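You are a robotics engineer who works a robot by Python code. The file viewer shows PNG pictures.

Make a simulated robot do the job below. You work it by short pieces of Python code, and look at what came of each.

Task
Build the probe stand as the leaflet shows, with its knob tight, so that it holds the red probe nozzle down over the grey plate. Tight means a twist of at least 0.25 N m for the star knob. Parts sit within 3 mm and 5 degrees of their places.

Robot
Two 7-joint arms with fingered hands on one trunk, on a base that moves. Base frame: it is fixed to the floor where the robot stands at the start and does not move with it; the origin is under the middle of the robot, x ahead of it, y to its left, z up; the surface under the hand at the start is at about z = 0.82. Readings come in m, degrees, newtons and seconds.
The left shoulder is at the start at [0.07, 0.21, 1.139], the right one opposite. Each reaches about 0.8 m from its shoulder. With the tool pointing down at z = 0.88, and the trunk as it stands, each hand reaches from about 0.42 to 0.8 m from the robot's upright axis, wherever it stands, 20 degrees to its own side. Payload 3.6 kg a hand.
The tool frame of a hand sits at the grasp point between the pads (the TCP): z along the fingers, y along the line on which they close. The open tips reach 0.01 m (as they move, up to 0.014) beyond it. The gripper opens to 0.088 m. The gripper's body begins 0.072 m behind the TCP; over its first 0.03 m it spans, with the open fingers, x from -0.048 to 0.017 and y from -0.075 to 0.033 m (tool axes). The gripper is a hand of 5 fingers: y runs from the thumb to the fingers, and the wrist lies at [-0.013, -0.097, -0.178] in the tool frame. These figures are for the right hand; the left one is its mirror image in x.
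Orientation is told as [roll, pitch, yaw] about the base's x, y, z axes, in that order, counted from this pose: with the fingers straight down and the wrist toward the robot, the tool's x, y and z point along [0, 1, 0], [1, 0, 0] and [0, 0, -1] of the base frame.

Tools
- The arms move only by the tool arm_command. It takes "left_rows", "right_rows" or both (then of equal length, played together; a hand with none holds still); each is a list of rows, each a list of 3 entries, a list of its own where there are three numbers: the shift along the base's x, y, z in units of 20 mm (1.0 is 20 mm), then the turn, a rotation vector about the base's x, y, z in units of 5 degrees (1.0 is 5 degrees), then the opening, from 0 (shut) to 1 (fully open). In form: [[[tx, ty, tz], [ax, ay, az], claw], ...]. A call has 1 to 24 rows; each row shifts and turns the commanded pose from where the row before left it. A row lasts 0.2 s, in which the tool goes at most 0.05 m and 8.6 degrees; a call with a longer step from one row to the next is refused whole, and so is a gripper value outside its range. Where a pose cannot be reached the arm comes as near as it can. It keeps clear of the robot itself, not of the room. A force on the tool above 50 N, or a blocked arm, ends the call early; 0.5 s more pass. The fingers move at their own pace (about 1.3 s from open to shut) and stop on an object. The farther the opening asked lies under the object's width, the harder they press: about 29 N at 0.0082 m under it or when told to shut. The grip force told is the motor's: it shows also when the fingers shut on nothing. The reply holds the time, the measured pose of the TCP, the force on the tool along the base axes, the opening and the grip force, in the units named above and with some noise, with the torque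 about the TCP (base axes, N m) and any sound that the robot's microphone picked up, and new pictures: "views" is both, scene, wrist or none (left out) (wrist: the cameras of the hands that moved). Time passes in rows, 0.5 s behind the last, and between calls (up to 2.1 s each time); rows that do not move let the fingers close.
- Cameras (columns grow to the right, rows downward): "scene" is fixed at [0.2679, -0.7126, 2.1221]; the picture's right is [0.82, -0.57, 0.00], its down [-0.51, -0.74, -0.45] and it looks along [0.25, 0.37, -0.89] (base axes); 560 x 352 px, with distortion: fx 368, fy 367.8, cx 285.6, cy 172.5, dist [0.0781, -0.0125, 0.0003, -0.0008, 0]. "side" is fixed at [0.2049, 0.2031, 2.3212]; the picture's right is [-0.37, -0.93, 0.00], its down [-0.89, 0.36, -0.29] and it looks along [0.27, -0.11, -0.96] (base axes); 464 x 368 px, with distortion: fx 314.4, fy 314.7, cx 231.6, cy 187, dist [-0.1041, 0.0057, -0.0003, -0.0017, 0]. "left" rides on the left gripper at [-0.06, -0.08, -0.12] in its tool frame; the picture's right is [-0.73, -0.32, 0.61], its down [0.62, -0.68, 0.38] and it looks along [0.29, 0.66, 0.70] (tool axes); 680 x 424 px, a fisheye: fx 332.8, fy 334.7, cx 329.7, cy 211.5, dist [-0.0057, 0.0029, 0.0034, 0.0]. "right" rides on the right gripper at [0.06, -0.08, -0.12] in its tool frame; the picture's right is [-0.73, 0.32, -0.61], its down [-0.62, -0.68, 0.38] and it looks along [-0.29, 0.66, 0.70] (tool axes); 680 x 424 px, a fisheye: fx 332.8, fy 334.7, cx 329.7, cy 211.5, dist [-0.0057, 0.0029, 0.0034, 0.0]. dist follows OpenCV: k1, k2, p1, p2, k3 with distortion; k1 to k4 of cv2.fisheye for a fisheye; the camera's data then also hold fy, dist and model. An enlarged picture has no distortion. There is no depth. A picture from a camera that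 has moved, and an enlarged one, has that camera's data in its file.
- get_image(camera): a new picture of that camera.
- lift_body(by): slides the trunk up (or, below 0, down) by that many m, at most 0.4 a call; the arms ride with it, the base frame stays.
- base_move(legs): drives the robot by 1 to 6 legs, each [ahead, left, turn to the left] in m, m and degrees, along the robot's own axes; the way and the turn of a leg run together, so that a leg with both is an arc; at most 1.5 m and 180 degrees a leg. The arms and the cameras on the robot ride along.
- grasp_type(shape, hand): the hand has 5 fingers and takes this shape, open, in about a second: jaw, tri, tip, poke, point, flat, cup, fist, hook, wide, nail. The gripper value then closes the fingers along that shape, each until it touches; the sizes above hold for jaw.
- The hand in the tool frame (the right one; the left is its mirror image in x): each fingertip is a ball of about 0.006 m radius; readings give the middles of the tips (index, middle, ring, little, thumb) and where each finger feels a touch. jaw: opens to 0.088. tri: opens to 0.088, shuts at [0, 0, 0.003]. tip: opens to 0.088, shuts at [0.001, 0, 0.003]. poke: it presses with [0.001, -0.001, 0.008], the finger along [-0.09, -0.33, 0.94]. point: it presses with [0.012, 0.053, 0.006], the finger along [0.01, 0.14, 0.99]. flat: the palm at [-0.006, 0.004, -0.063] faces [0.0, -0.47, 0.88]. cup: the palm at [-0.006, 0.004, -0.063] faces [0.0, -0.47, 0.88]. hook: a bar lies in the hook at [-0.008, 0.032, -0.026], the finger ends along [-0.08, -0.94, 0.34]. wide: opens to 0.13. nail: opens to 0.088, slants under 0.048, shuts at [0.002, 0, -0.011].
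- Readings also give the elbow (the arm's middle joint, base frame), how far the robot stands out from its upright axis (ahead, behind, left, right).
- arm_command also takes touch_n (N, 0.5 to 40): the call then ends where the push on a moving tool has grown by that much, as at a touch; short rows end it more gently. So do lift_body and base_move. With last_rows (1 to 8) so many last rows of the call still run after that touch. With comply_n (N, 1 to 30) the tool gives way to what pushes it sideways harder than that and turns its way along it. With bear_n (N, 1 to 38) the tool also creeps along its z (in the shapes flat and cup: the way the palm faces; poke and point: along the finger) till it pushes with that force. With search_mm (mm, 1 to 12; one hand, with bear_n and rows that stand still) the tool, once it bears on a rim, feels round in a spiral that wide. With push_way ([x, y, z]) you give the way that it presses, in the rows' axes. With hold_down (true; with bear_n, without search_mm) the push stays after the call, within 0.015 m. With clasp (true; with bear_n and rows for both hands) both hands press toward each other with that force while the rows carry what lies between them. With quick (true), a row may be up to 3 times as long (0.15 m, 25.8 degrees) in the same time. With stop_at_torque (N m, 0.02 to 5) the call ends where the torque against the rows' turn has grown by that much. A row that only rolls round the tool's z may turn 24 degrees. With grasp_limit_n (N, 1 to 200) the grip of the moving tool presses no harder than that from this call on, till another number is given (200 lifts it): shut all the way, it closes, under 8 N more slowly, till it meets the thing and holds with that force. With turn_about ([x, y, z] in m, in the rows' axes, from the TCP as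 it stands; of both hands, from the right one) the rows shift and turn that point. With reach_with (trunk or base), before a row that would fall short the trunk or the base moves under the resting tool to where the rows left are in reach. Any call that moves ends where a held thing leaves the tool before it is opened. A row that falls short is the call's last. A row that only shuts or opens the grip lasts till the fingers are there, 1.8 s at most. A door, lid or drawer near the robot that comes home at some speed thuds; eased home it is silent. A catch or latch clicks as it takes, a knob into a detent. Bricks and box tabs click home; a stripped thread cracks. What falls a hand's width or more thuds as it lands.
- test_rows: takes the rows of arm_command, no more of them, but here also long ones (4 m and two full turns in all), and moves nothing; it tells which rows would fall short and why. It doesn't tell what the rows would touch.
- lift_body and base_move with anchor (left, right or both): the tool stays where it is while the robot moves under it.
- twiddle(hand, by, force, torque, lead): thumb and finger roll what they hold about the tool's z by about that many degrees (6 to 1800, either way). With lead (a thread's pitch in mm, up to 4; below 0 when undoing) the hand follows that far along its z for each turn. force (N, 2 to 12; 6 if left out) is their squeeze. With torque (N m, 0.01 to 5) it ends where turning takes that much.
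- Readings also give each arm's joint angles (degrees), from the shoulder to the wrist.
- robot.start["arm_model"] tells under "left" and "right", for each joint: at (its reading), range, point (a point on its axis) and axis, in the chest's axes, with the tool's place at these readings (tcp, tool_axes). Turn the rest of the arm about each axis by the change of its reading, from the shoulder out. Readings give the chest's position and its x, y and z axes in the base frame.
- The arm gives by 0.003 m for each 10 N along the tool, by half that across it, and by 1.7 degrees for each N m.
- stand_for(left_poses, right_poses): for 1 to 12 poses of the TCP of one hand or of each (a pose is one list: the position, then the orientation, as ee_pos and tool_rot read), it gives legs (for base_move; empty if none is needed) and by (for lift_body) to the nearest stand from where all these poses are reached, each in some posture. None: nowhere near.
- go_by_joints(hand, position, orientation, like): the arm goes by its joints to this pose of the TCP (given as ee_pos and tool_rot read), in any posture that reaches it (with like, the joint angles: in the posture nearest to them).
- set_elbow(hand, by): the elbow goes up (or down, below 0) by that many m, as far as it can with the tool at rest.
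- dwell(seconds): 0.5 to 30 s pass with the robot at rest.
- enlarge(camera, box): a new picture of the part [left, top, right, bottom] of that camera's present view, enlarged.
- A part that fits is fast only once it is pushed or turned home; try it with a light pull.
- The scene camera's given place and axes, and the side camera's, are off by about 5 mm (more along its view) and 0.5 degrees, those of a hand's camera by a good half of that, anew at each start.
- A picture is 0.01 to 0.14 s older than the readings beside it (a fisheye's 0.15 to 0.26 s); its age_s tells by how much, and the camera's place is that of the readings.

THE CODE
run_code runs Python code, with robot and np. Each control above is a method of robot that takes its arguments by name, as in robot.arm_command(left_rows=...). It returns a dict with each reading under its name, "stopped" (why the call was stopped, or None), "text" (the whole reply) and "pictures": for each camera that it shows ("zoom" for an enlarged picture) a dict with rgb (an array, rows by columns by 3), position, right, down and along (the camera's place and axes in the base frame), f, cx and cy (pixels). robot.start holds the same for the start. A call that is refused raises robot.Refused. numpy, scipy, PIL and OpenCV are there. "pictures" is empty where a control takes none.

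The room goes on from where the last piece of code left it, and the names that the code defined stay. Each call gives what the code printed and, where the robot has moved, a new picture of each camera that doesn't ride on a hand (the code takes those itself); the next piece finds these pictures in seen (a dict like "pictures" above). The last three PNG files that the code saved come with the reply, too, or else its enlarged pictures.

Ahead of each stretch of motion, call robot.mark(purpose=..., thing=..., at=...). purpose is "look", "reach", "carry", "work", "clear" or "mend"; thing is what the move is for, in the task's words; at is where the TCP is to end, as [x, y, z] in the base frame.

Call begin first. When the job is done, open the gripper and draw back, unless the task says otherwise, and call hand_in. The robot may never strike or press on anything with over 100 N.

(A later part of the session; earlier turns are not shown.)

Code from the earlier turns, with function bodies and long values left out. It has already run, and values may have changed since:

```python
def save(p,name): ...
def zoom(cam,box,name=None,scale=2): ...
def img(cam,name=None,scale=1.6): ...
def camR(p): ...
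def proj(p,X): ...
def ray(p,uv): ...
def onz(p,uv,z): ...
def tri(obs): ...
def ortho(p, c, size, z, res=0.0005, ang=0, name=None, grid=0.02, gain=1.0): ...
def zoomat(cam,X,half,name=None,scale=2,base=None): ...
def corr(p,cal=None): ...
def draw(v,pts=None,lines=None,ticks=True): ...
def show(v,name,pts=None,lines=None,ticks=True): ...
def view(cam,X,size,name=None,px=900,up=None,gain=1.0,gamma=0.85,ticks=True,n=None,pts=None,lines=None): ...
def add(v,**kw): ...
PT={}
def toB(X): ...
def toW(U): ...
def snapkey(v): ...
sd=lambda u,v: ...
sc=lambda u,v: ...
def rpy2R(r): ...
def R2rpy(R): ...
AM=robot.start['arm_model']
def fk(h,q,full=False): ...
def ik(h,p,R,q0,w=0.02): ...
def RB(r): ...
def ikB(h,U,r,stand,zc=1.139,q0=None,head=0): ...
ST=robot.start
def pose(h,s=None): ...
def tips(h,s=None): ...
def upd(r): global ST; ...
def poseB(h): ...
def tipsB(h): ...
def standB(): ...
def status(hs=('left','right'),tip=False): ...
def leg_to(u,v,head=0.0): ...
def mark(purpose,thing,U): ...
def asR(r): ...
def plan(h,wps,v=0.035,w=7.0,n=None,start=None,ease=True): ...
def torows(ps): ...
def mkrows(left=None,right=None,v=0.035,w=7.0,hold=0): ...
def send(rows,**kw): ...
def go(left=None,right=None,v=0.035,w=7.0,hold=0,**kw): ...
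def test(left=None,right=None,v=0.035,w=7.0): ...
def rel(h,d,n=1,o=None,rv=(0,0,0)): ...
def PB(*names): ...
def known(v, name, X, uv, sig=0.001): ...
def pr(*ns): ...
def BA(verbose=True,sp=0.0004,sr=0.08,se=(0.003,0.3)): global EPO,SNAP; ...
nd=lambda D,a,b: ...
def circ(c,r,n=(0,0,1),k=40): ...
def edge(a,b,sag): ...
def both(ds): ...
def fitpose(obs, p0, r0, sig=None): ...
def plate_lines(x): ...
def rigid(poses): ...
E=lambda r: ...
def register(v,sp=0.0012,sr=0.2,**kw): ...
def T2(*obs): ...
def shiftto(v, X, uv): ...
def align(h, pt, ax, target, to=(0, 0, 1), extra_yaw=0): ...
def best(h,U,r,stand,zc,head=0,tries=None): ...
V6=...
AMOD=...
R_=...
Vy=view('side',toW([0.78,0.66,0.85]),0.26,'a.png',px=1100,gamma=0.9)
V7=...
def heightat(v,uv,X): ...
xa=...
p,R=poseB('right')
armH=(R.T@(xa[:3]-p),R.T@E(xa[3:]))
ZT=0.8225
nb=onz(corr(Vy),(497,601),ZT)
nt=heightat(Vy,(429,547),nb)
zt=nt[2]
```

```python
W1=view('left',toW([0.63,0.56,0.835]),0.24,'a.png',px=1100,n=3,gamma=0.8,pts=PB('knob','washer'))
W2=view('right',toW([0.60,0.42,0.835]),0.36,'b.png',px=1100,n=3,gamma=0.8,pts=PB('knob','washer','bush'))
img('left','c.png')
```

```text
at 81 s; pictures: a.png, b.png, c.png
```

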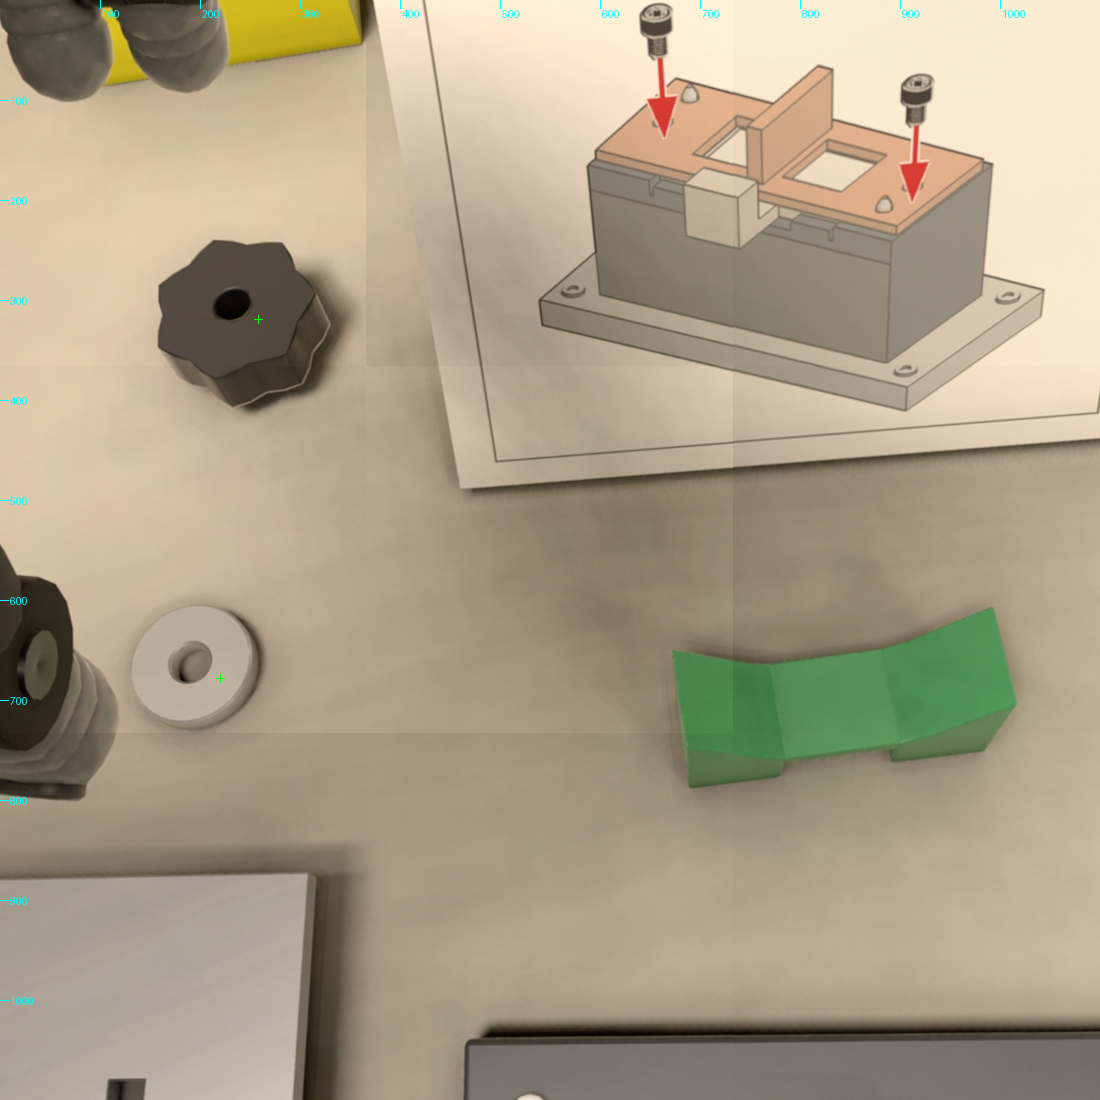

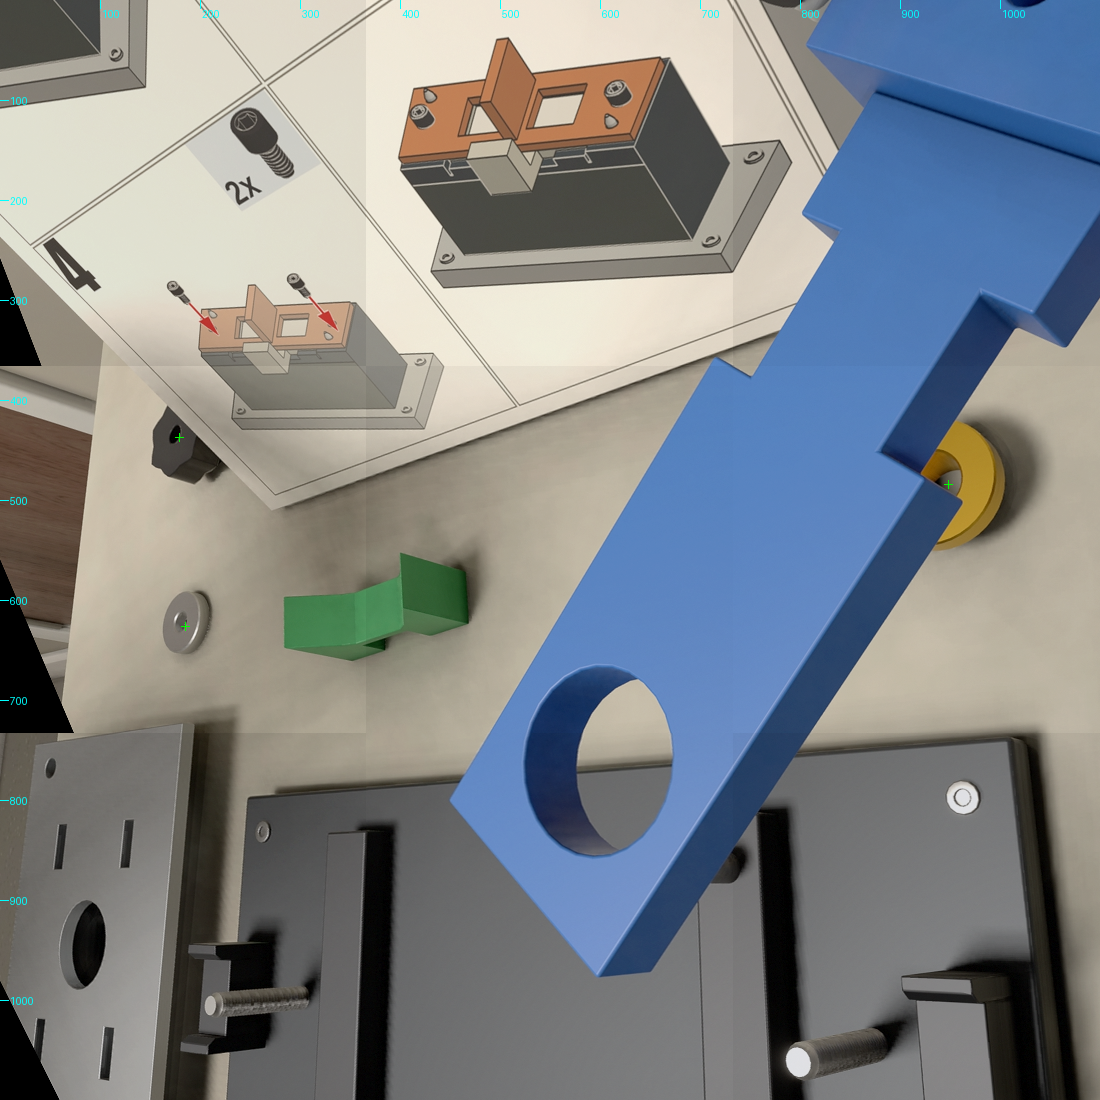

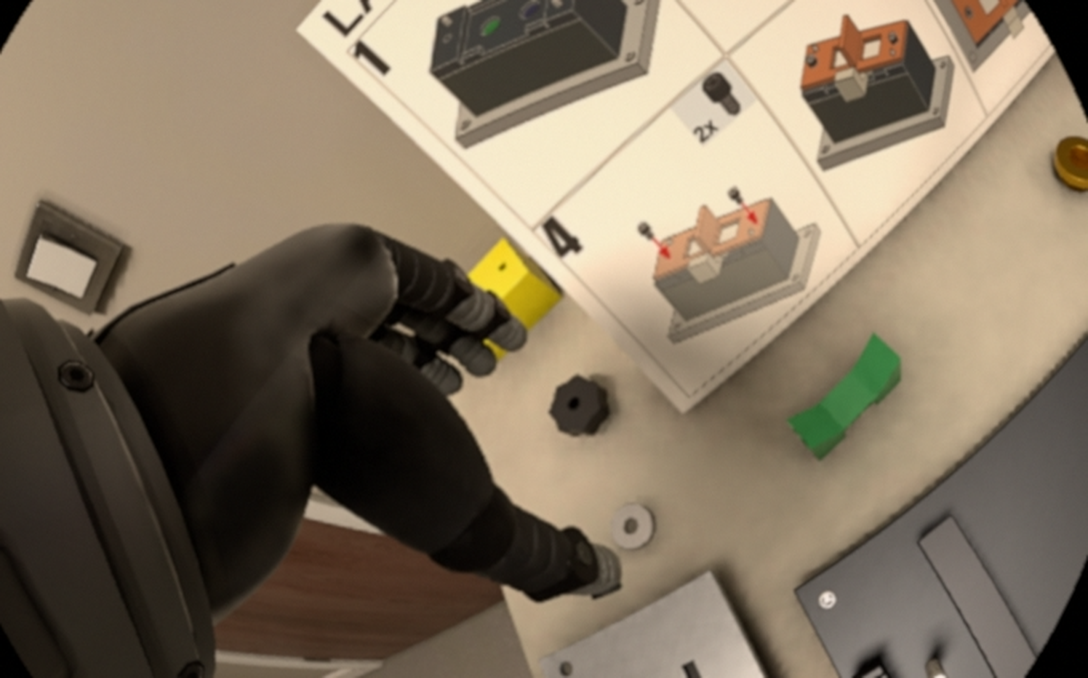

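```python
gb=np.array([0.805,0.660,0.861]); ob=[-15,0,6]
L=[([0.68,0.675,0.98],ob,0.85),(gb+[-0.008,0.004,0.045],None,None,0.03)]
test(L+[(gb,None,None)])
mark('reach','yellow block',gb)
go(L,hold=3); status(['left'])
W3=view('left',toW([0.76,0.64,0.85]),0.22,'a.png',px=1100,n=3,gamma=0.9,pts=np.r_[PB('knob'),toW([[0.8058,0.6551,0.8674],[0.778,0.6839,0.8674]]),tips('left')])
W4=view('side',toW([0.75,0.66,0.87]),0.3,'b.png',px=900,gamma=0.9,pts=tips('left'))
```

```text
11 rows: every row is in reach
left fingertips at the last pose, as now bent (base frame): [[0.556, 0.915, 0.859], [0.549, 0.928, 0.855], [0.544, 0.941, 0.856], [0.537, 0.955, 0.865], [0.48, 0.882, 0.859]]
t 83.9 stopped: None stand [0.0906 0.4171] -0.22 chest z 1.14
left [0.7968 0.6623 0.9062] [-15.   -0.1   6.1] F [ 1.1 -0.2 -0.6] T [ 0.01 -0.01 -0.01] open 0.0756 grip 0.0 q [  96.   37. -116.   63.   94.  -34.   41.]
  | right_touch: [[0.0041, 0.0253, 0.0032], [-0.0102, 0.0248, 0.0037], [-0.0244, 0.023, 0.0001], [-0.0358, 0.0221, -0.0062], [0.0002, -0.0255, 0.0034]]
  | left joints allow a turn about the tool's z of: [50.0, -70.0]
at 84 s; pictures: scene, side, a.png, b.png
```

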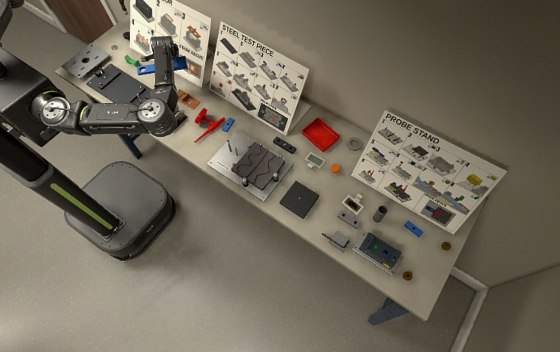

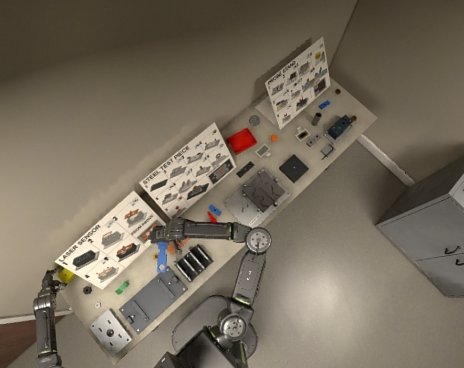

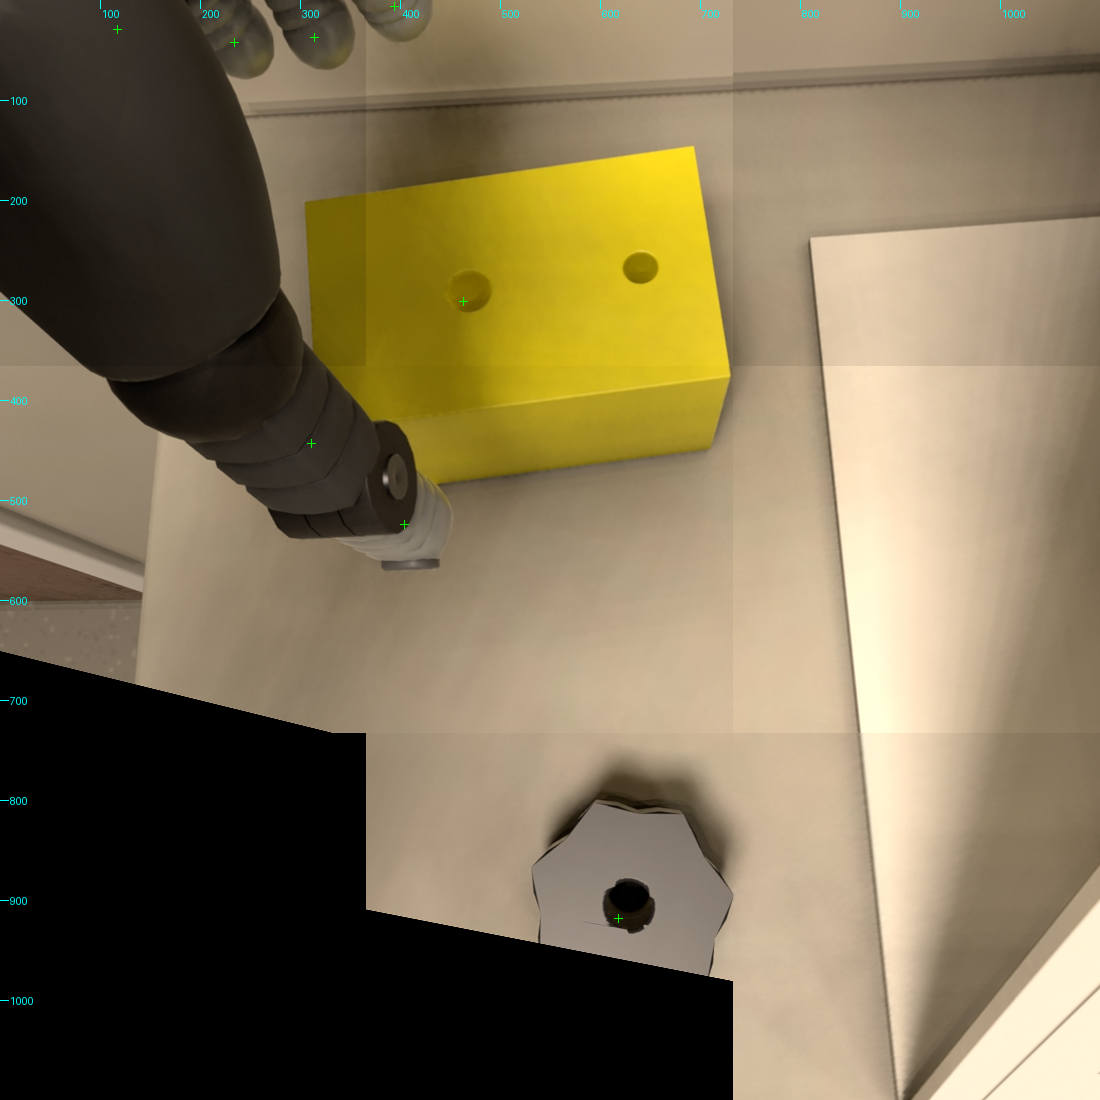

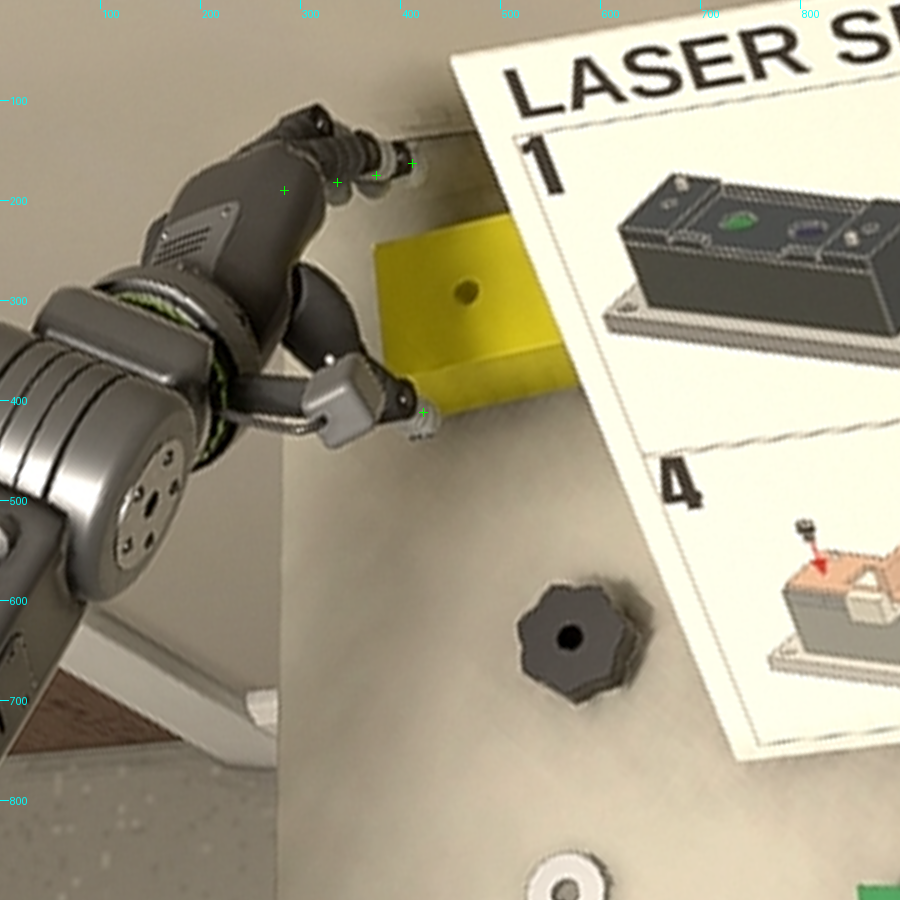

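```python
HB=0.045
BMOD=dict(H=(0,0,HB),S=(0,-0.034,HB),FL=(0.025,0.032,HB),FR=(0.025,-0.048,HB),NR=(-0.025,-0.048,HB),NL=(-0.025,0.032,HB),NRb=(-0.025,-0.048,0),NLb=(-0.025,0.032,0),FLb=(0.025,0.032,0),FRb=(0.025,-0.048,0))
xb=fitpose([(W3,BMOD[k],uv) for k,uv in dict(H=(469,291),S=(640,267),FL=(305,202),FR=(694,147),NR=(730,375),NRb=(711,448)).items()],[0.806,0.655,0.8225],[0,0,6],sig=[1,1,0.002,0.1,0.1,10])
nb=onz(corr(W3),(711,448),xb[2]); print('height',heightat(W3,(730,375),nb))
Rb=E(xb[3:]); gb=xb[:3]+Rb@[0,0.000,HB-0.0075]; ob=[-15,0,xb[5]]; print(gb)
mark('reach','yellow block',gb)
go([(gb+[0,0.002,0.02],ob,0.8,0.018),(gb,None,0.75,0.01)],hold=1); status(['left'])
send(dict(left_rows=rel('left',[0,0,0],1,o=0.0)),grasp_limit_n=22); status(['left'],tip=True)
```

```text
pose [0.81   0.6547 0.8186] [ 0.   -0.    6.01] res 1.9
height [0.7906 0.6044 0.8628]
[0.81   0.6547 0.8561]
t 86.1 stopped: None stand [0.0906 0.4171] -0.22 chest z 1.1419
left [0.8102 0.6539 0.8541] [-15.1   0.1   6. ] F [ 0.3 -0.8  0.6] T [-0.04 -0.02  0.02] open 0.0674 grip 0.1 q [  88.   31. -114.   52.   98.  -30.   35.]
  | right_touch: [[0.0047, 0.0232, 0.0037], [-0.0097, 0.0246, 0.0023], [-0.0233, 0.0243, 0.0005], [-0.0389, 0.0221, -0.0046], [-0.001, -0.0256, 0.0032]]
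  | left joints allow a turn about the tool's z of: [30.0, -60.0]
t 87.8 stopped: None stand [0.0906 0.4171] -0.22 chest z 1.1419
left [0.8102 0.6539 0.8538] [-15.1   0.1   6. ] F [0.1 0.3 0.8] T [-0.04 -0.03  0.01] open 0.0416 grip 21.9 q [  88.   31. -114.   52.   98.  -30.   35.]
   tips [[-0.0055, 0.0266, 0.0022], [0.01, 0.0256, 0.0025], [0.0233, 0.0253, 0.0], [0.0363, 0.0238, -0.0099], [-0.0011, -0.0315, 0.0032]]
  | left_touch: [[-0.005, 0.0227, 0.0027], [0.0091, 0.0223, 0.0026], [0.0233, 0.0206, 0.0], [0.0329, 0.021, -0.0093], [-0.0014, -0.0279, 0.0025]]
  | right_touch: [[0.0056, 0.0242, 0.0033], [-0.0092, 0.0239, 0.0028], [-0.0232, 0.023, 0.0007], [-0.0364, 0.023, -0.0047], [-0.0004, -0.0257, 0.0025]]
  | left joints allow a turn about the tool's z of: [30.0, -60.0]
at 88 s; pictures: scene, side
```

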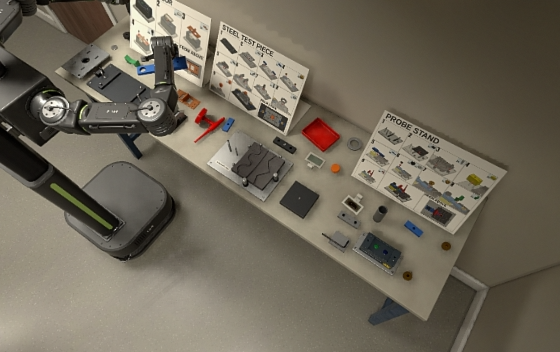

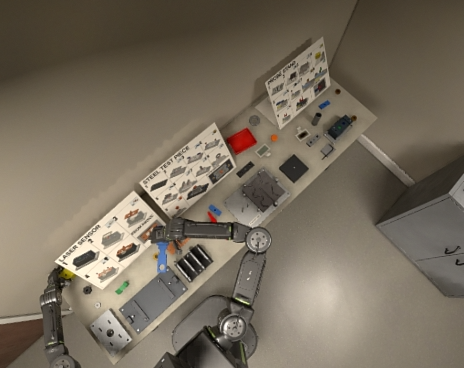

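```python
p,R=poseB('left')
mark('carry','yellow block',[0.477,-0.156,0.865])
go([(p+[-0.002,0.003,0.02],None,None,0.012),(p+[-0.03,0.015,0.08],None,None,0.03),([0.66,0.675,0.99],None,None),([0.55,0.62,1.0],[-15,0,-15],None)],hold=2); status(tip=True)
qR=np.array(ST['right_joint angles']); qL=np.array(ST['left_joint angles'])
def margin(h,q):
    rg=np.array(AM[h]['range']); return np.minimum(q-rg[:,0],rg[:,1]-q).min()
for zc in (1.2,1.28,1.36):
  for st,hd in (((0.06,-0.15),20),((0.06,-0.25),30),((0.10,-0.25),30),((0.08,-0.35),45),((0.12,-0.40),55),((0.04,-0.35),45)):
    q,e1,e2=ikB('right',[0.479,-0.187,0.93],[0,0,180],st,zc,np.array([80,30,-110,80,115,-65,-110.]),hd)
    q2,f1,f2=ikB('left',[0.477,-0.156,0.865],[-15,0,0],st,zc,qL,hd)
    print(zc,st,hd,'R',q.round(0),round(e1+3*e2,1),round(margin('right',q)),'L',q2.round(0),round(f1+3*f2,1),round(margin('left',q2)))
```

```text
t 91.0 stopped: None stand [0.0906 0.4171] -0.22 chest z 1.1431
left [0.5488 0.6218 1.0047] [-14.9  -0.2 -15. ] F [-0.9 -0.6 -0.8] T [ 0.02 -0.03 -0.01] open 0.0378 grip 22.5 q [ 122.   72. -120.  127.   82.  -48.   49.]
   tips [[-0.0057, 0.0251, 0.0029], [0.01, 0.0256, 0.0025], [0.0233, 0.0253, 0.0], [0.0356, 0.0225, -0.0089], [0.0004, -0.0308, 0.0026]]
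right [0.5912 0.2104 1.0011] [ 0.3  0.  50.2] F [ 0.5 -0.5 -2.5] T [ 0.01 -0.03  0.  ] open 0.0377 grip 22.1 q [ 106.   65. -103.  111.  101.  -52.   -7.]
   tips [[0.0051, 0.0268, 0.0023], [-0.0098, 0.0273, 0.0031], [-0.0231, 0.0269, -0.0005], [-0.0347, 0.022, -0.0101], [0.0004, -0.0291, 0.0027]]
  | left_touch: [[-0.0062, 0.0217, 0.0025], [0.0103, 0.0221, 0.0038], [0.0224, 0.0217, 0.0002], [0.032, 0.0206, -0.0095], [0.0, -0.0279, 0.0025]]
  | right_touch: [[0.0053, 0.0244, 0.0029], [-0.0087, 0.024, 0.0033], [-0.0227, 0.0228, -0.0005], [-0.0374, 0.0222, -0.0045], [-0.0003, -0.0261, 0.0028]]
  | left joints allow a turn about the tool's z of: [100.0, -120.0]
1.2 (0.06, -0.15) 20 R [ 103.   42. -125.  102.  132.  -76. -117.] 0.0 5 L [  83.    3. -116.  106.   32.  -59.  113.] 0.0 22
1.2 (0.06, -0.25) 30 R [  99.   42. -119.  100.  131.  -74. -108.] 0.0 7 L [  82.   11. -114.  106.   34.  -48.   97.] 0.0 33
1.2 (0.1, -0.25) 30 R [  97.   44. -116.  109.  128.  -70. -100.] 0.0 11 L [  79.   15. -113.  115.   29.  -55.   99.] 0.0 26
1.2 (0.08, -0.35) 45 R [  94.   50. -113.  103.  128.  -70.  -96.] 0.0 11 L [  80.   10. -110.   97.   48.  -37.   69.] 0.0 33
1.2 (0.12, -0.4) 55 R [  91.   57. -108.  110.  123.  -66.  -85.] 0.0 15 L [  79.   10. -108.   95.   59.  -34.   51.] 0.0 33
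1.2 (0.04, -0.35) 45 R [  96.   49. -116.   95.  131.  -74. -104.] 0.0 7 L [  79.    5. -107.   87.   56.  -36.   60.] 0.0 28
1.28 (0.06, -0.15) 20 R [  89.   40. -121.   96.  124.  -73. -120.] 0.0 8 L [  68.    4. -114.   96.   21.  -56.  107.] 0.0 25
1.28 (0.06, -0.25) 30 R [  86.   40. -116.   93.  124.  -70. -111.] 0.0 11 L [  68.   10. -113.   95.   24.  -45.   93.] 0.0 33
1.28 (0.1, -0.25) 30 R [  84.   41. -114.  102.  120.  -67. -103.] 0.0 14 L [  69.   13. -116.  104.   18.  -49.  100.] 0.0 31
1.28 (0.08, -0.35) 45 R [  81.   47. -110.   96.  121.  -66. -100.] 0.0 15 L [  67.    9. -109.   87.   41.  -33.   64.] 0.0 32
1.28 (0.12, -0.4) 55 R [  78.   53. -106.  103.  117.  -61.  -90.] 0.0 20 L [  70.    6. -113.   85.   53.  -27.   50.] 0.0 29
1.28 (0.04, -0.35) 45 R [  83.   46. -112.   88.  126.  -70. -108.] 0.0 11 L [  67.    3. -107.   75.   50.  -31.   54.] 0.0 26
1.36 (0.06, -0.15) 20 R [  76.   36. -118.   85.  118.  -70. -124.] 0.0 11 L [  52.    3. -110.   81.   11.  -49.  101.] 0.0 26
1.36 (0.06, -0.25) 30 R [  73.   35. -113.   82.  119.  -68. -117.] 0.0 13 L [  52.    9. -105.   80.   17.  -38.   83.] 0.0 32
1.36 (0.1, -0.25) 30 R [  72.   37. -112.   91.  114.  -64. -109.] 0.0 17 L [  53.   13. -110.   89.   10.  -42.   91.] 0.0 36
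1.36 (0.08, -0.35) 45 R [  69.   42. -107.   85.  118.  -63. -107.] 0.0 18 L [  54.    5. -105.   71.   39.  -27.   53.] 0.0 28
1.36 (0.12, -0.4) 55 R [  66.   48. -104.   92.  114.  -57.  -97.] 0.0 24 L [  57.    3. -110.   68.   56.  -22.   34.] 0.0 26
1.36 (0.04, -0.35) 45 R [  71.   41. -108.   76.  122.  -67. -114.] 0.0 14 L [  56.   -3. -106.   58.   53.  -23.   41.] 0.0 20
at 91 s; pictures: scene, side
```

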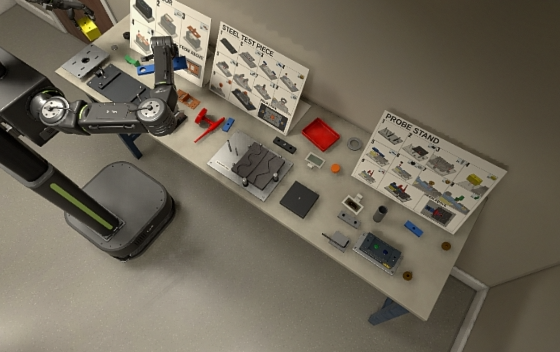

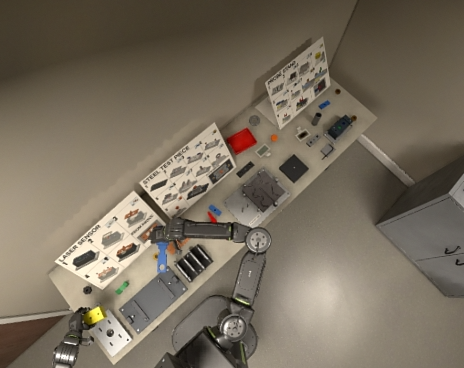

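```python
for zc in (1.143,):
  for st,hd in (((0.10,-0.25),30),((0.10,-0.30),38),((0.12,-0.30),38),((0.10,-0.36),48),((0.12,-0.40),55)):
    for z in (0.96,0.89):
        q,e1,e2=ikB('right',[0.479,-0.187,z],[0,0,180],st,zc,np.array([80,30,-110,80,115,-65,-110.]),hd)
        pts=fk('right',q,True)[2]; el=E([0,0,hd])@pts[3]+[st[0],st[1],zc]
        q2,f1,f2=ikB('left',[0.477,-0.156,z-0.02],[-15,0,0],st,zc,qL,hd)
        print(st,hd,z,'R',q.round(0),round(e1+3*e2,1),round(margin('right',q)),'elbow',el.round(2),'L',q2.round(0),round(f1+3*f2,1),round(margin('left',q2)))
Sn=img('scene'); Sn['cam']='scene'; Sn['R0']=camR(Sn)
for uv in ((172,199),(135,162),(150,250),(118,259),(66,222)): print(toB(onz(corr(Sn),uv,0.2)))
```

```text
(0.1, -0.25) 30 0.96 R [ 111.   44. -118.  111.  138.  -76.  -99.] 0.0 5 elbow [ 0.56 -0.46  1.22] L [  99.   17. -105.  123.   52.  -57.   97.] 0.0 21
(0.1, -0.25) 30 0.89 R [ 100.   44. -116.  110.  130.  -71. -100.] 0.0 10 elbow [ 0.57 -0.45  1.17] L [  89.   15. -110.  120.   39.  -56.   99.] 0.0 24
(0.1, -0.3) 38 0.96 R [ 109.   48. -115.  111.  137.  -74.  -93.] 0.0 7 elbow [ 0.58 -0.46  1.21] L [  97.   17. -103.  118.   57.  -51.   83.] 0.0 26
(0.1, -0.3) 38 0.89 R [  98.   48. -114.  109.  128.  -70.  -95.] 0.0 11 elbow [ 0.59 -0.45  1.16] L [  88.   15. -109.  115.   44.  -49.   86.] 0.0 29
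(0.12, -0.3) 38 0.96 R [ 108.   48. -113.  115.  135.  -73.  -89.] 0.0 8 elbow [ 0.6  -0.46  1.2 ] L [  97.   19. -104.  123.   55.  -53.   86.] 0.0 21
(0.12, -0.3) 38 0.89 R [  97.   48. -112.  113.  126.  -68.  -91.] 0.0 13 elbow [ 0.61 -0.45  1.16] L [  87.   18. -108.  119.   42.  -51.   88.] 0.0 25
(0.1, -0.36) 48 0.96 R [ 108.   54. -114.  110.  135.  -74.  -88.] 0.0 7 elbow [ 0.61 -0.46  1.19] L [  97.   13. -103.  108.   68.  -43.   63.] 0.0 36
(0.1, -0.36) 48 0.89 R [  96.   53. -111.  108.  127.  -69.  -90.] 0.0 12 elbow [ 0.61 -0.45  1.15] L [  88.   12. -107.  105.   57.  -40.   66.] 0.0 35
(0.12, -0.4) 55 0.96 R [ 106.   58. -111.  112.  132.  -72.  -82.] 0.0 9 elbow [ 0.64 -0.46  1.18] L [  96.   12. -103.  104.   77.  -40.   50.] 0.0 35
(0.12, -0.4) 55 0.89 R [  93.   57. -109.  111.  125.  -67.  -84.] 0.0 14 elbow [ 0.64 -0.45  1.15] L [  87.   11. -106.  101.   66.  -37.   52.] 0.0 34
[0.2816 0.2151 0.2   ]
[0.3341 0.5519 0.2   ]
[0.004  0.1101 0.2   ]
[-0.1206  0.2108  0.2   ]
[-0.1334  0.5832  0.2   ]
at 91 s; pictures: none, as the robot has not moved
```

```python
mark('carry','yellow block',[0.477,-0.156,0.865])
upd(robot.base_move(legs=[leg_to(0.10,-0.30,38)])); status()
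stud=toB(PT['stud']); dow=toB(PT['dowel'])
L=[([0.42,-0.05,0.99],[-15,0,8],None),([stud[0],stud[1],0.965],[-15,0,0],None,0.025)]
R_=[([0.58,-0.33,1.03],[0,0,110],None),([0.53,-0.42,1.04],[0,0,125],None)]
test(L,R_)
```

```text
t 95.3 stopped: None stand [ 0.1006 -0.2978] 38.48 chest z 1.143
left [0.3355 0.1478 1.0045] [-14.8  -0.1  23.5] F [-0.3 -0.5 -1.2] T [ 0.03 -0.    0.03] open 0.0375 grip 22.2 q [ 122.   72. -120.  127.   82.  -48.   49.]
right [ 0.6233 -0.1487  1.0009] [ 0.2  0.  88.5] F [-0.5 -0.2 -0.7] T [-0.   -0.01 -0.01] open 0.0377 grip 21.7 q [ 106.   65. -103.  111.  101.  -52.   -7.]
  | left_touch: [[-0.0046, 0.0219, 0.0024], [0.0091, 0.0214, 0.0038], [0.0233, 0.0216, 0.0006], [0.0317, 0.0213, -0.0094], [-0.0012, -0.0271, 0.0027]]
  | right_touch: [[0.0056, 0.0237, 0.0036], [-0.0087, 0.0238, 0.0033], [-0.0234, 0.0226, -0.0002], [-0.0372, 0.0228, -0.005], [0.0001, -0.0259, 0.0032]]
13 rows: every row is in reach
left fingertips at the last pose, as now bent (base frame): [[0.527, 0.029, 0.962], [0.523, 0.041, 0.958], [0.517, 0.055, 0.958], [0.51, 0.067, 0.965], [0.473, 0.012, 0.961]]
right fingertips at the last pose, as now bent (base frame): [[0.62, -0.192, 1.037], [0.628, -0.18, 1.037], [0.636, -0.169, 1.04], [0.647, -0.162, 1.05], [0.669, -0.219, 1.037]]
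at 95 s; pictures: scene, side
```

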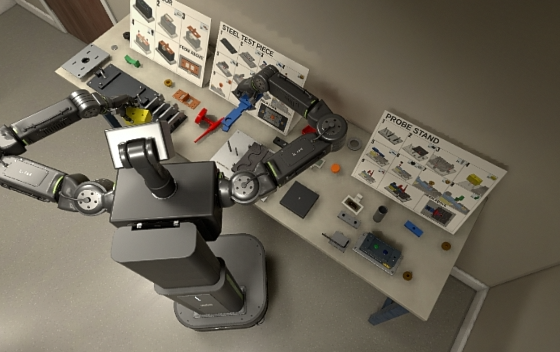

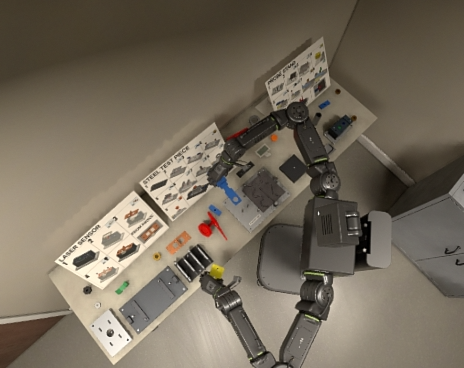

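```python
p,R=poseB('left')
V7=view('left',toW(p+[0.01,-0.01,-0.01]),0.14,'a.png',px=1000,n=2,gamma=0.9,up=[0,0,1])
```

```text
at 95 s; pictures: a.png
```

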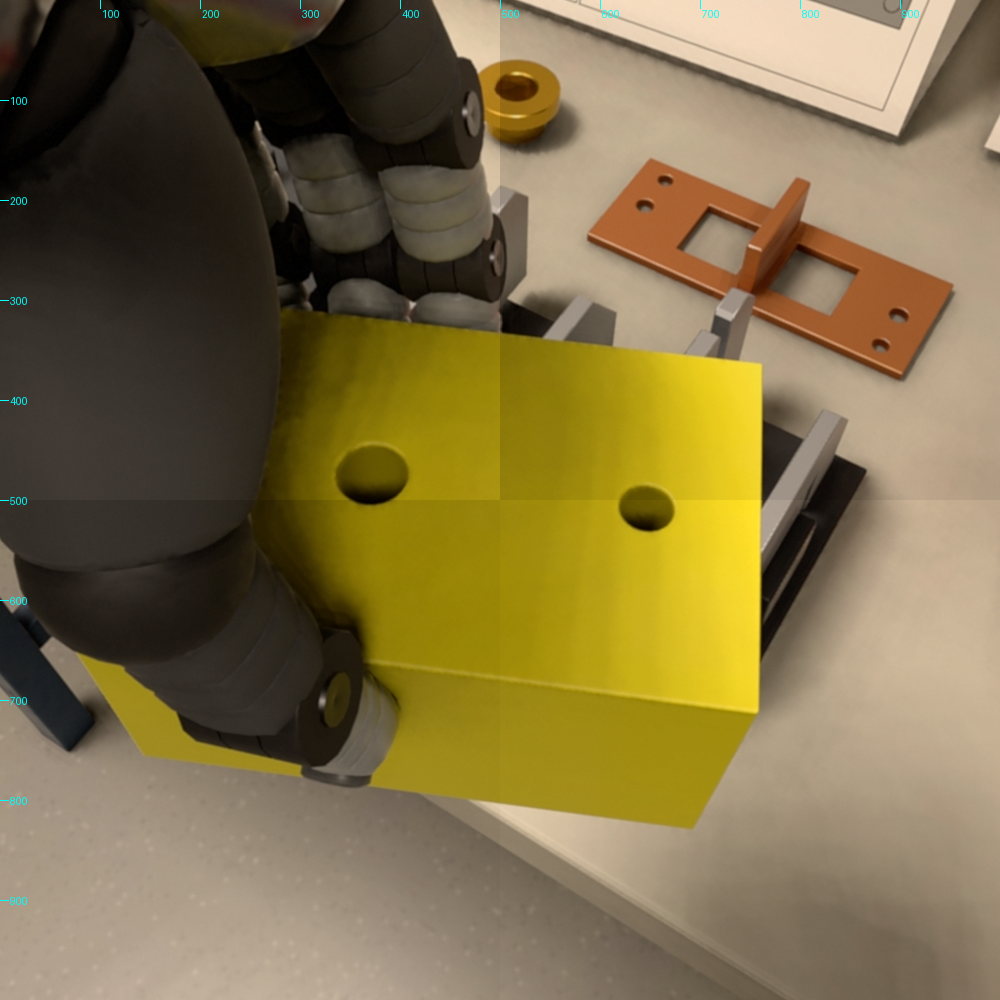

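```python
def bmod(HB): return dict(H=(0,0,HB),S=(0,-0.034,HB),FL=(0.025,0.032,HB),FR=(0.025,-0.048,HB),NR=(-0.025,-0.048,HB),NL=(-0.025,0.032,HB),NRb=(-0.025,-0.048,0),NLb=(-0.025,0.032,0),FLb=(0.025,0.032,0),FRb=(0.025,-0.048,0))
ob_=dict(H=(372,474),S=(647,508),FR=(761,364),NR=(758,712),NRb=(693,828),NLb=(144,755))
for HB in (0.042,0.044,0.046,0.045):
    BMOD=bmod(HB); xb=fitpose([(V7,BMOD[k],uv) for k,uv in ob_.items()],p+[0,0,-0.03],[0,0,23])
blkH=(R.T@(xb[:3]-p),R.T@E(xb[3:])); print(blkH[0],R2rpy(E(xb[3:]).T@R))
print('hole dia',np.linalg.norm(onz(corr(V7),(336,474),xb[2]+HB)-onz(corr(V7),(409,474),xb[2]+HB)),np.linalg.norm(onz(corr(V7),(619,508),xb[2]+HB)-onz(corr(V7),(675,508),xb[2]+HB)))
def handfor(H,pos,rpy):
    Ro=E(rpy); Rh=Ro@H[1].T; return np.array(pos)-Rh@H[0],Rh
dd=stud-dow; yawS=np.degrees(np.arctan2(dd[1],dd[0]))-90; print(stud,dow,yawS); yawS=-0.25
ph,Rh=handfor(blkH,[stud[0],stud[1],0.921],[0,0,yawS]); print(ph,R2rpy(Rh))
L=[([0.41,-0.02,1.0],[-15,0,8],None),(ph+[-0.004,0.01,0.02],Rh,None,0.03),(ph,None,None,0.012)]
R_=[([0.61,-0.30,1.02],[0,0,108],None),([0.59,-0.37,1.02],[0,0,120],None)]
test(L,R_)
mark('carry','yellow block',ph+[0,0,-0.088])
go(L,R_,hold=3); status()
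V7=view('left',toW(ph+[0.0,-0.015,-0.03]),0.15,'a.png',px=1000,n=2,gamma=0.9,up=[0,0,1],pts=PB('stud','dowel','P3','P4','FL','NL'))
V6=view('right',toW(ph+[0.0,-0.015,-0.035]),0.17,'b.png',px=1000,n=2,gamma=0.8,up=[0,0,1],pts=PB('stud','dowel','P3','P4','FL','NL'))
```

```text
pose [0.3302 0.1481 0.9695] [ 1.55  0.47 24.96] res 1.0
pose [0.3305 0.1485 0.9679] [ 1.92 -0.23 25.05] res 0.4
pose [0.3307 0.149  0.9664] [ 2.23 -0.91 25.11] res 1.8
pose [0.3306 0.1488 0.9671] [ 2.09 -0.57 25.08] res 1.1
[ 0.0123 -0.0041  0.0354] [-16.9017   0.4107  -1.6211]
hole dia 0.00905330465162803 0.006800842267545989
[ 0.477  -0.1556  0.913 ] [ 0.4767 -0.1897  0.8944] -0.4892280056770346
[ 0.4814 -0.1572  0.9584] [-16.9017   0.4107  -1.8711]
13 rows: every row is in reach
left fingertips at the last pose, as now bent (base frame): [[0.532, 0.028, 0.956], [0.528, 0.04, 0.951], [0.523, 0.054, 0.951], [0.516, 0.067, 0.957], [0.478, 0.013, 0.955]]
right fingertips at the last pose, as now bent (base frame): [[0.659, -0.123, 1.016], [0.669, -0.111, 1.016], [0.677, -0.101, 1.019], [0.688, -0.095, 1.029], [0.706, -0.154, 1.016]]
t 99.6 stopped: None stand [ 0.1006 -0.2978] 38.48 chest z 1.1495
left [ 0.4814 -0.1576  0.9578] [-16.9   0.1  -2.1] F [ 1.  -0.2 -0.9] T [ 0.    0.   -0.01] open 0.0374 grip 22.2 q [ 105.   15. -108.  117.   61.  -43.   85.]
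right [ 0.5906 -0.3723  1.0196] [  0.   -0.1 120.2] F [ 0.  0. -2.] T [-0.01 -0.01 -0.01] open 0.0373 grip 21.3 q [ 86.  99. -78. 116. 128. -81. -64.]
  | left_touch: [[-0.0049, 0.0224, 0.0029], [0.0086, 0.0223, 0.0042], [0.023, 0.0221, -0.0001], -, [0.0007, -0.0284, 0.0031]]
  | right_touch: [[0.0051, 0.0237, 0.0039], [-0.0095, 0.0245, 0.0026], [-0.0229, 0.0228, 0.0002], [-0.0368, 0.0223, -0.0051], [-0.0001, -0.0255, 0.0023]]
  | left joints allow a turn about the tool's z of: [20.0, -100.0]
  | right joints allow a turn about the tool's z of: [80.0, 0.0]
at 100 s; pictures: scene, side, a.png, b.png
```

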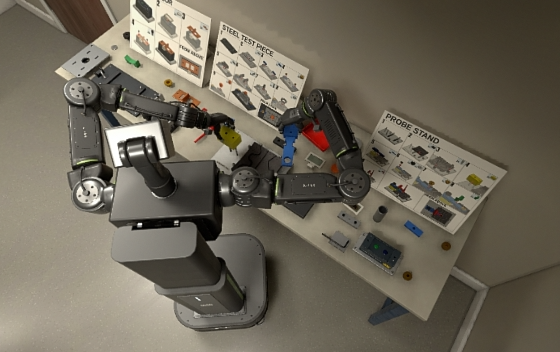

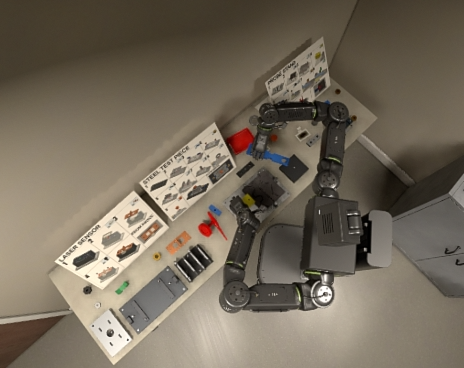

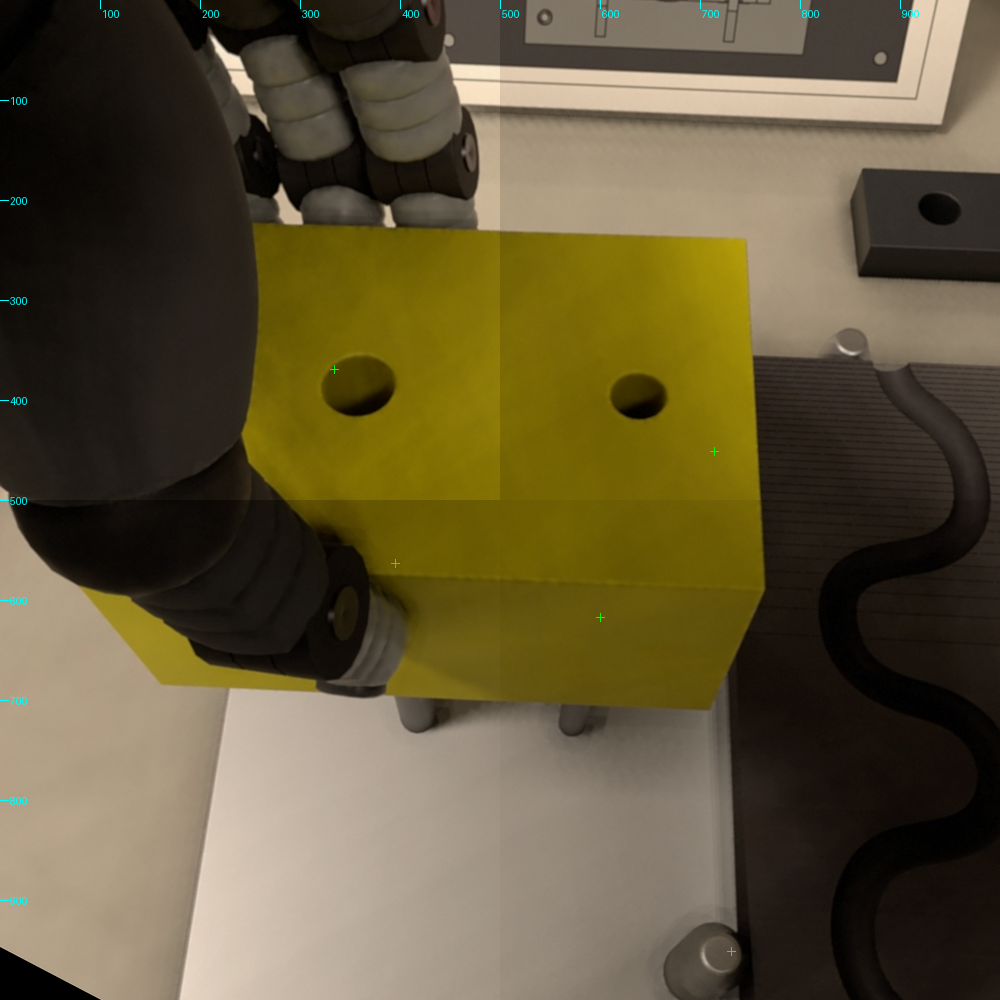

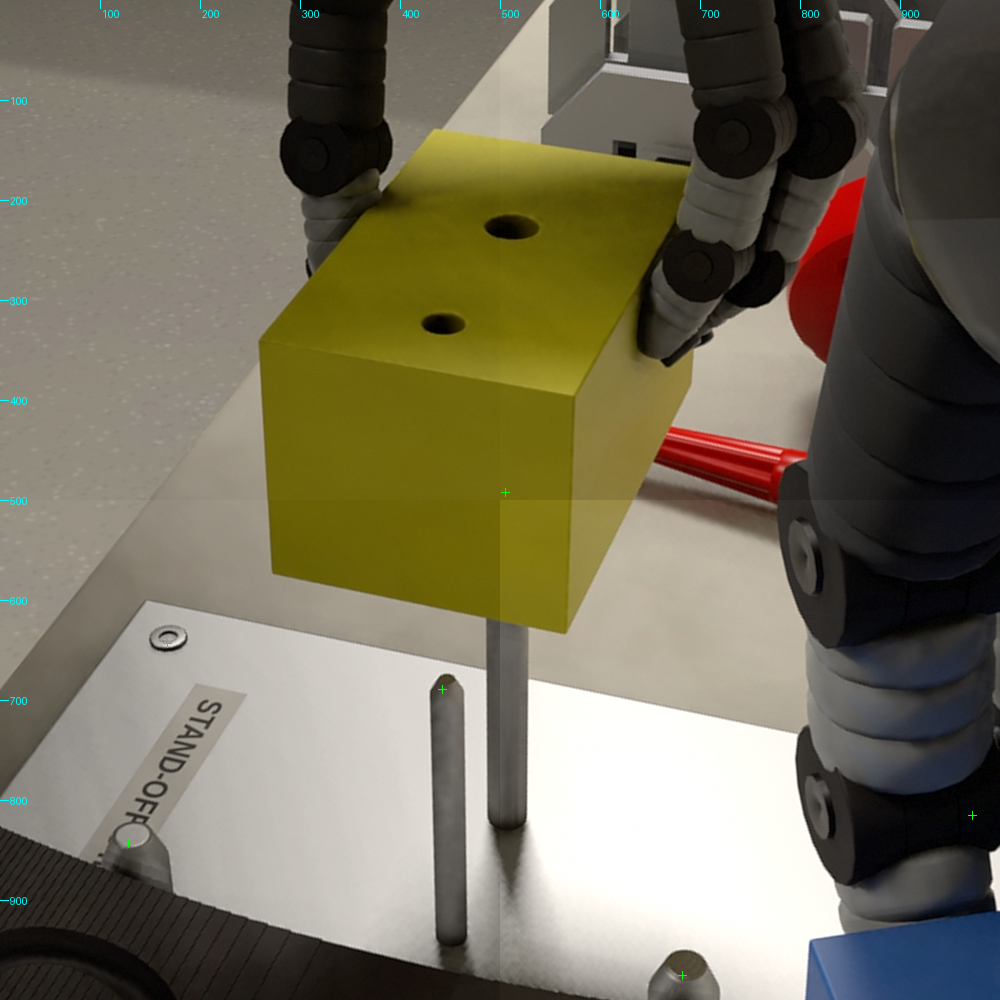

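```python
ZB=PT['FL'][2]; print(ZB)
PT['studb']=np.r_[PT['stud'][:2],ZB]; PT['dowelb']=np.r_[PT['dowel'][:2],ZB]
A7=register(V7,sp=0.002,P1=(851,341),P4=(720,953),studb=(417,716),dowelb=(572,722))
A6=register(V6,sp=0.002,NL=(168,637),P4=(133,833),P3=(685,964),dowel=(447,680),studb=(507,818),dowelb=(452,936))
HB=0.044; BMOD=bmod(HB)
o7=dict(H=(358,385),S=(639,396),FR=(746,239),NR=(765,589),NRb=(709,709),NLb=(162,684))
o6=dict(H=(511,227),S=(443,324),NL=(436,129),NR=(260,341),FR=(575,395),NRb=(272,573),FRb=(567,633),FLb=(692,384))
for ob in ([(A7,BMOD[k],uv) for k,uv in o7.items()],[(A6,BMOD[k],uv) for k,uv in o6.items()]): fitpose(ob,[0.477,-0.156,0.921],[0,0,0])
xb=fitpose([(A7,BMOD[k],uv) for k,uv in o7.items()]+[(A6,BMOD[k],uv) for k,uv in o6.items()],[0.477,-0.156,0.921],[0,0,0]); print(stud,dow)
```

```text
0.8333181255884544
reg [-0.07 -0.11 -0.02] [ 0.  -1.3  1.7] res mm 0.29
reg [ 0.17  0.02 -0.04] [-0.7 -2.  -1.7] res mm 0.58
pose [ 0.4783 -0.1576  0.9215] [-0.76  0.17 -0.25] res 0.8
pose [ 0.4771 -0.1554  0.9206] [-0.67  0.02 -0.39] res 0.5
pose [ 0.478  -0.1576  0.922 ] [-0.85  0.03 -0.29] res 1.0
[ 0.477  -0.1556  0.913 ] [ 0.4767 -0.1897  0.8944]
at 100 s; pictures: none, as the robot has not moved
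```

```python
def movepart(h,x,pos,rpy):
    p,R=poseB(h); Q=E(rpy)@E(x[3:]).T; return np.array(pos)+Q@(p-x[:3]),Q@R
xb[0]=0.4776
p1,R1=movepart('left',xb,[stud[0],stud[1],0.917],[0,0,-0.3]); print(p1-poseB('left')[0])
mark('carry','yellow block',p1+[0,0,-0.084])
rows=mkrows([(p1,R1,None)],v=0.003,w=1); rows['left_rows']+=rel('left',[0,0,-0.088],18)
send(rows,touch_n=6); status(['left'],tip=True); print(p1)
```

```text
[-0.0006  0.0015 -0.005 ]
t 104.4 stopped: stopped in row 20 (left hand): the force on the tool changed by as much as was asked; the commanded pose now lies on the row's line, as far along as the tool got stand [ 0.1006 -0.2978] 38.48 chest z 1.1524
left [ 0.4808 -0.1575  0.8681] [-16.3   0.   -2.3] F [-0.1 -1.5  0.4] T [ 0.01 -0.05 -0.03] open 0.0374 grip 22.2 q [  92.   13. -113.  113.   44.  -42.   89.]
   tips [[-0.0052, 0.025, 0.003], [0.0083, 0.0249, 0.0042], [0.0233, 0.0253, 0.0], [0.0346, 0.0246, -0.0103], [-0.0004, -0.0303, 0.0022]]
  | left_touch: [[-0.0046, 0.022, 0.0025], [0.0095, 0.0217, 0.004], [0.0227, 0.021, 0.0008], -, [0.0004, -0.0286, 0.0032]]
  | right_touch: [[0.0046, 0.0241, 0.0031], [-0.0088, 0.0237, 0.0028], [-0.0228, 0.0228, -0.0001], [-0.0364, 0.0225, -0.0048], [-0.0013, -0.0265, 0.0023]]
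  | left joints allow a turn about the tool's z of: [130.0, -120.0]
  | stopped in row 20 (left hand): the force on the tool changed by as much as was asked; the commanded pose now lies on the row's line, as far along as the tool got
[ 0.4808 -0.1561  0.9528]
at 104 s; pictures: scene, side
```

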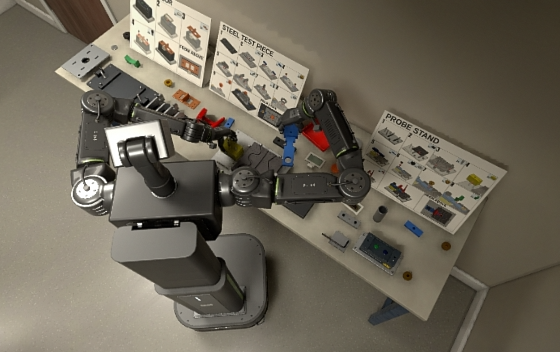

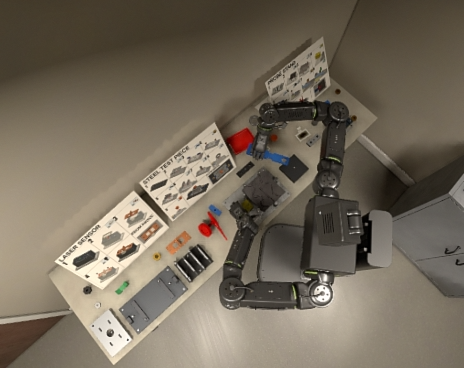

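```python
pL,_=poseB('left')
ph,Rh=handfor(armH,[stud[0],stud[1],0.921],[0,0,180+yawS]); print(ph,R2rpy(Rh))
L=[(pL+[0,0.008,0.07],None,0.75,0.025),([0.45,-0.04,0.97],[-8,0,-20],None),([0.42,0.04,0.96],[0,0,-40],0.6)]
R_=[([0.575,-0.33,1.01],[0,0,135],None),(ph+[0.02,-0.03,0.04],[0,0,172],None),(ph,Rh,None,0.015)]
test(L); test(right=R_+[(ph+[0,0,-0.045],None,None)])
```

```text
[ 0.4759 -0.1869  0.9331] [   0.3657   -1.0438 -179.7453]
12 rows: every row is in reach
left fingertips at the last pose, as now bent (base frame): [[0.4, 0.176, 0.957], [0.404, 0.189, 0.956], [0.409, 0.202, 0.96], [0.413, 0.214, 0.97], [0.348, 0.199, 0.957]]
14 rows: every row is in reach
right fingertips at the last pose, as now bent (base frame): [[0.487, -0.018, 0.886], [0.482, -0.004, 0.886], [0.477, 0.009, 0.888], [0.477, 0.022, 0.898], [0.538, 0.008, 0.885]]
at 104 s; pictures: scene, side
```

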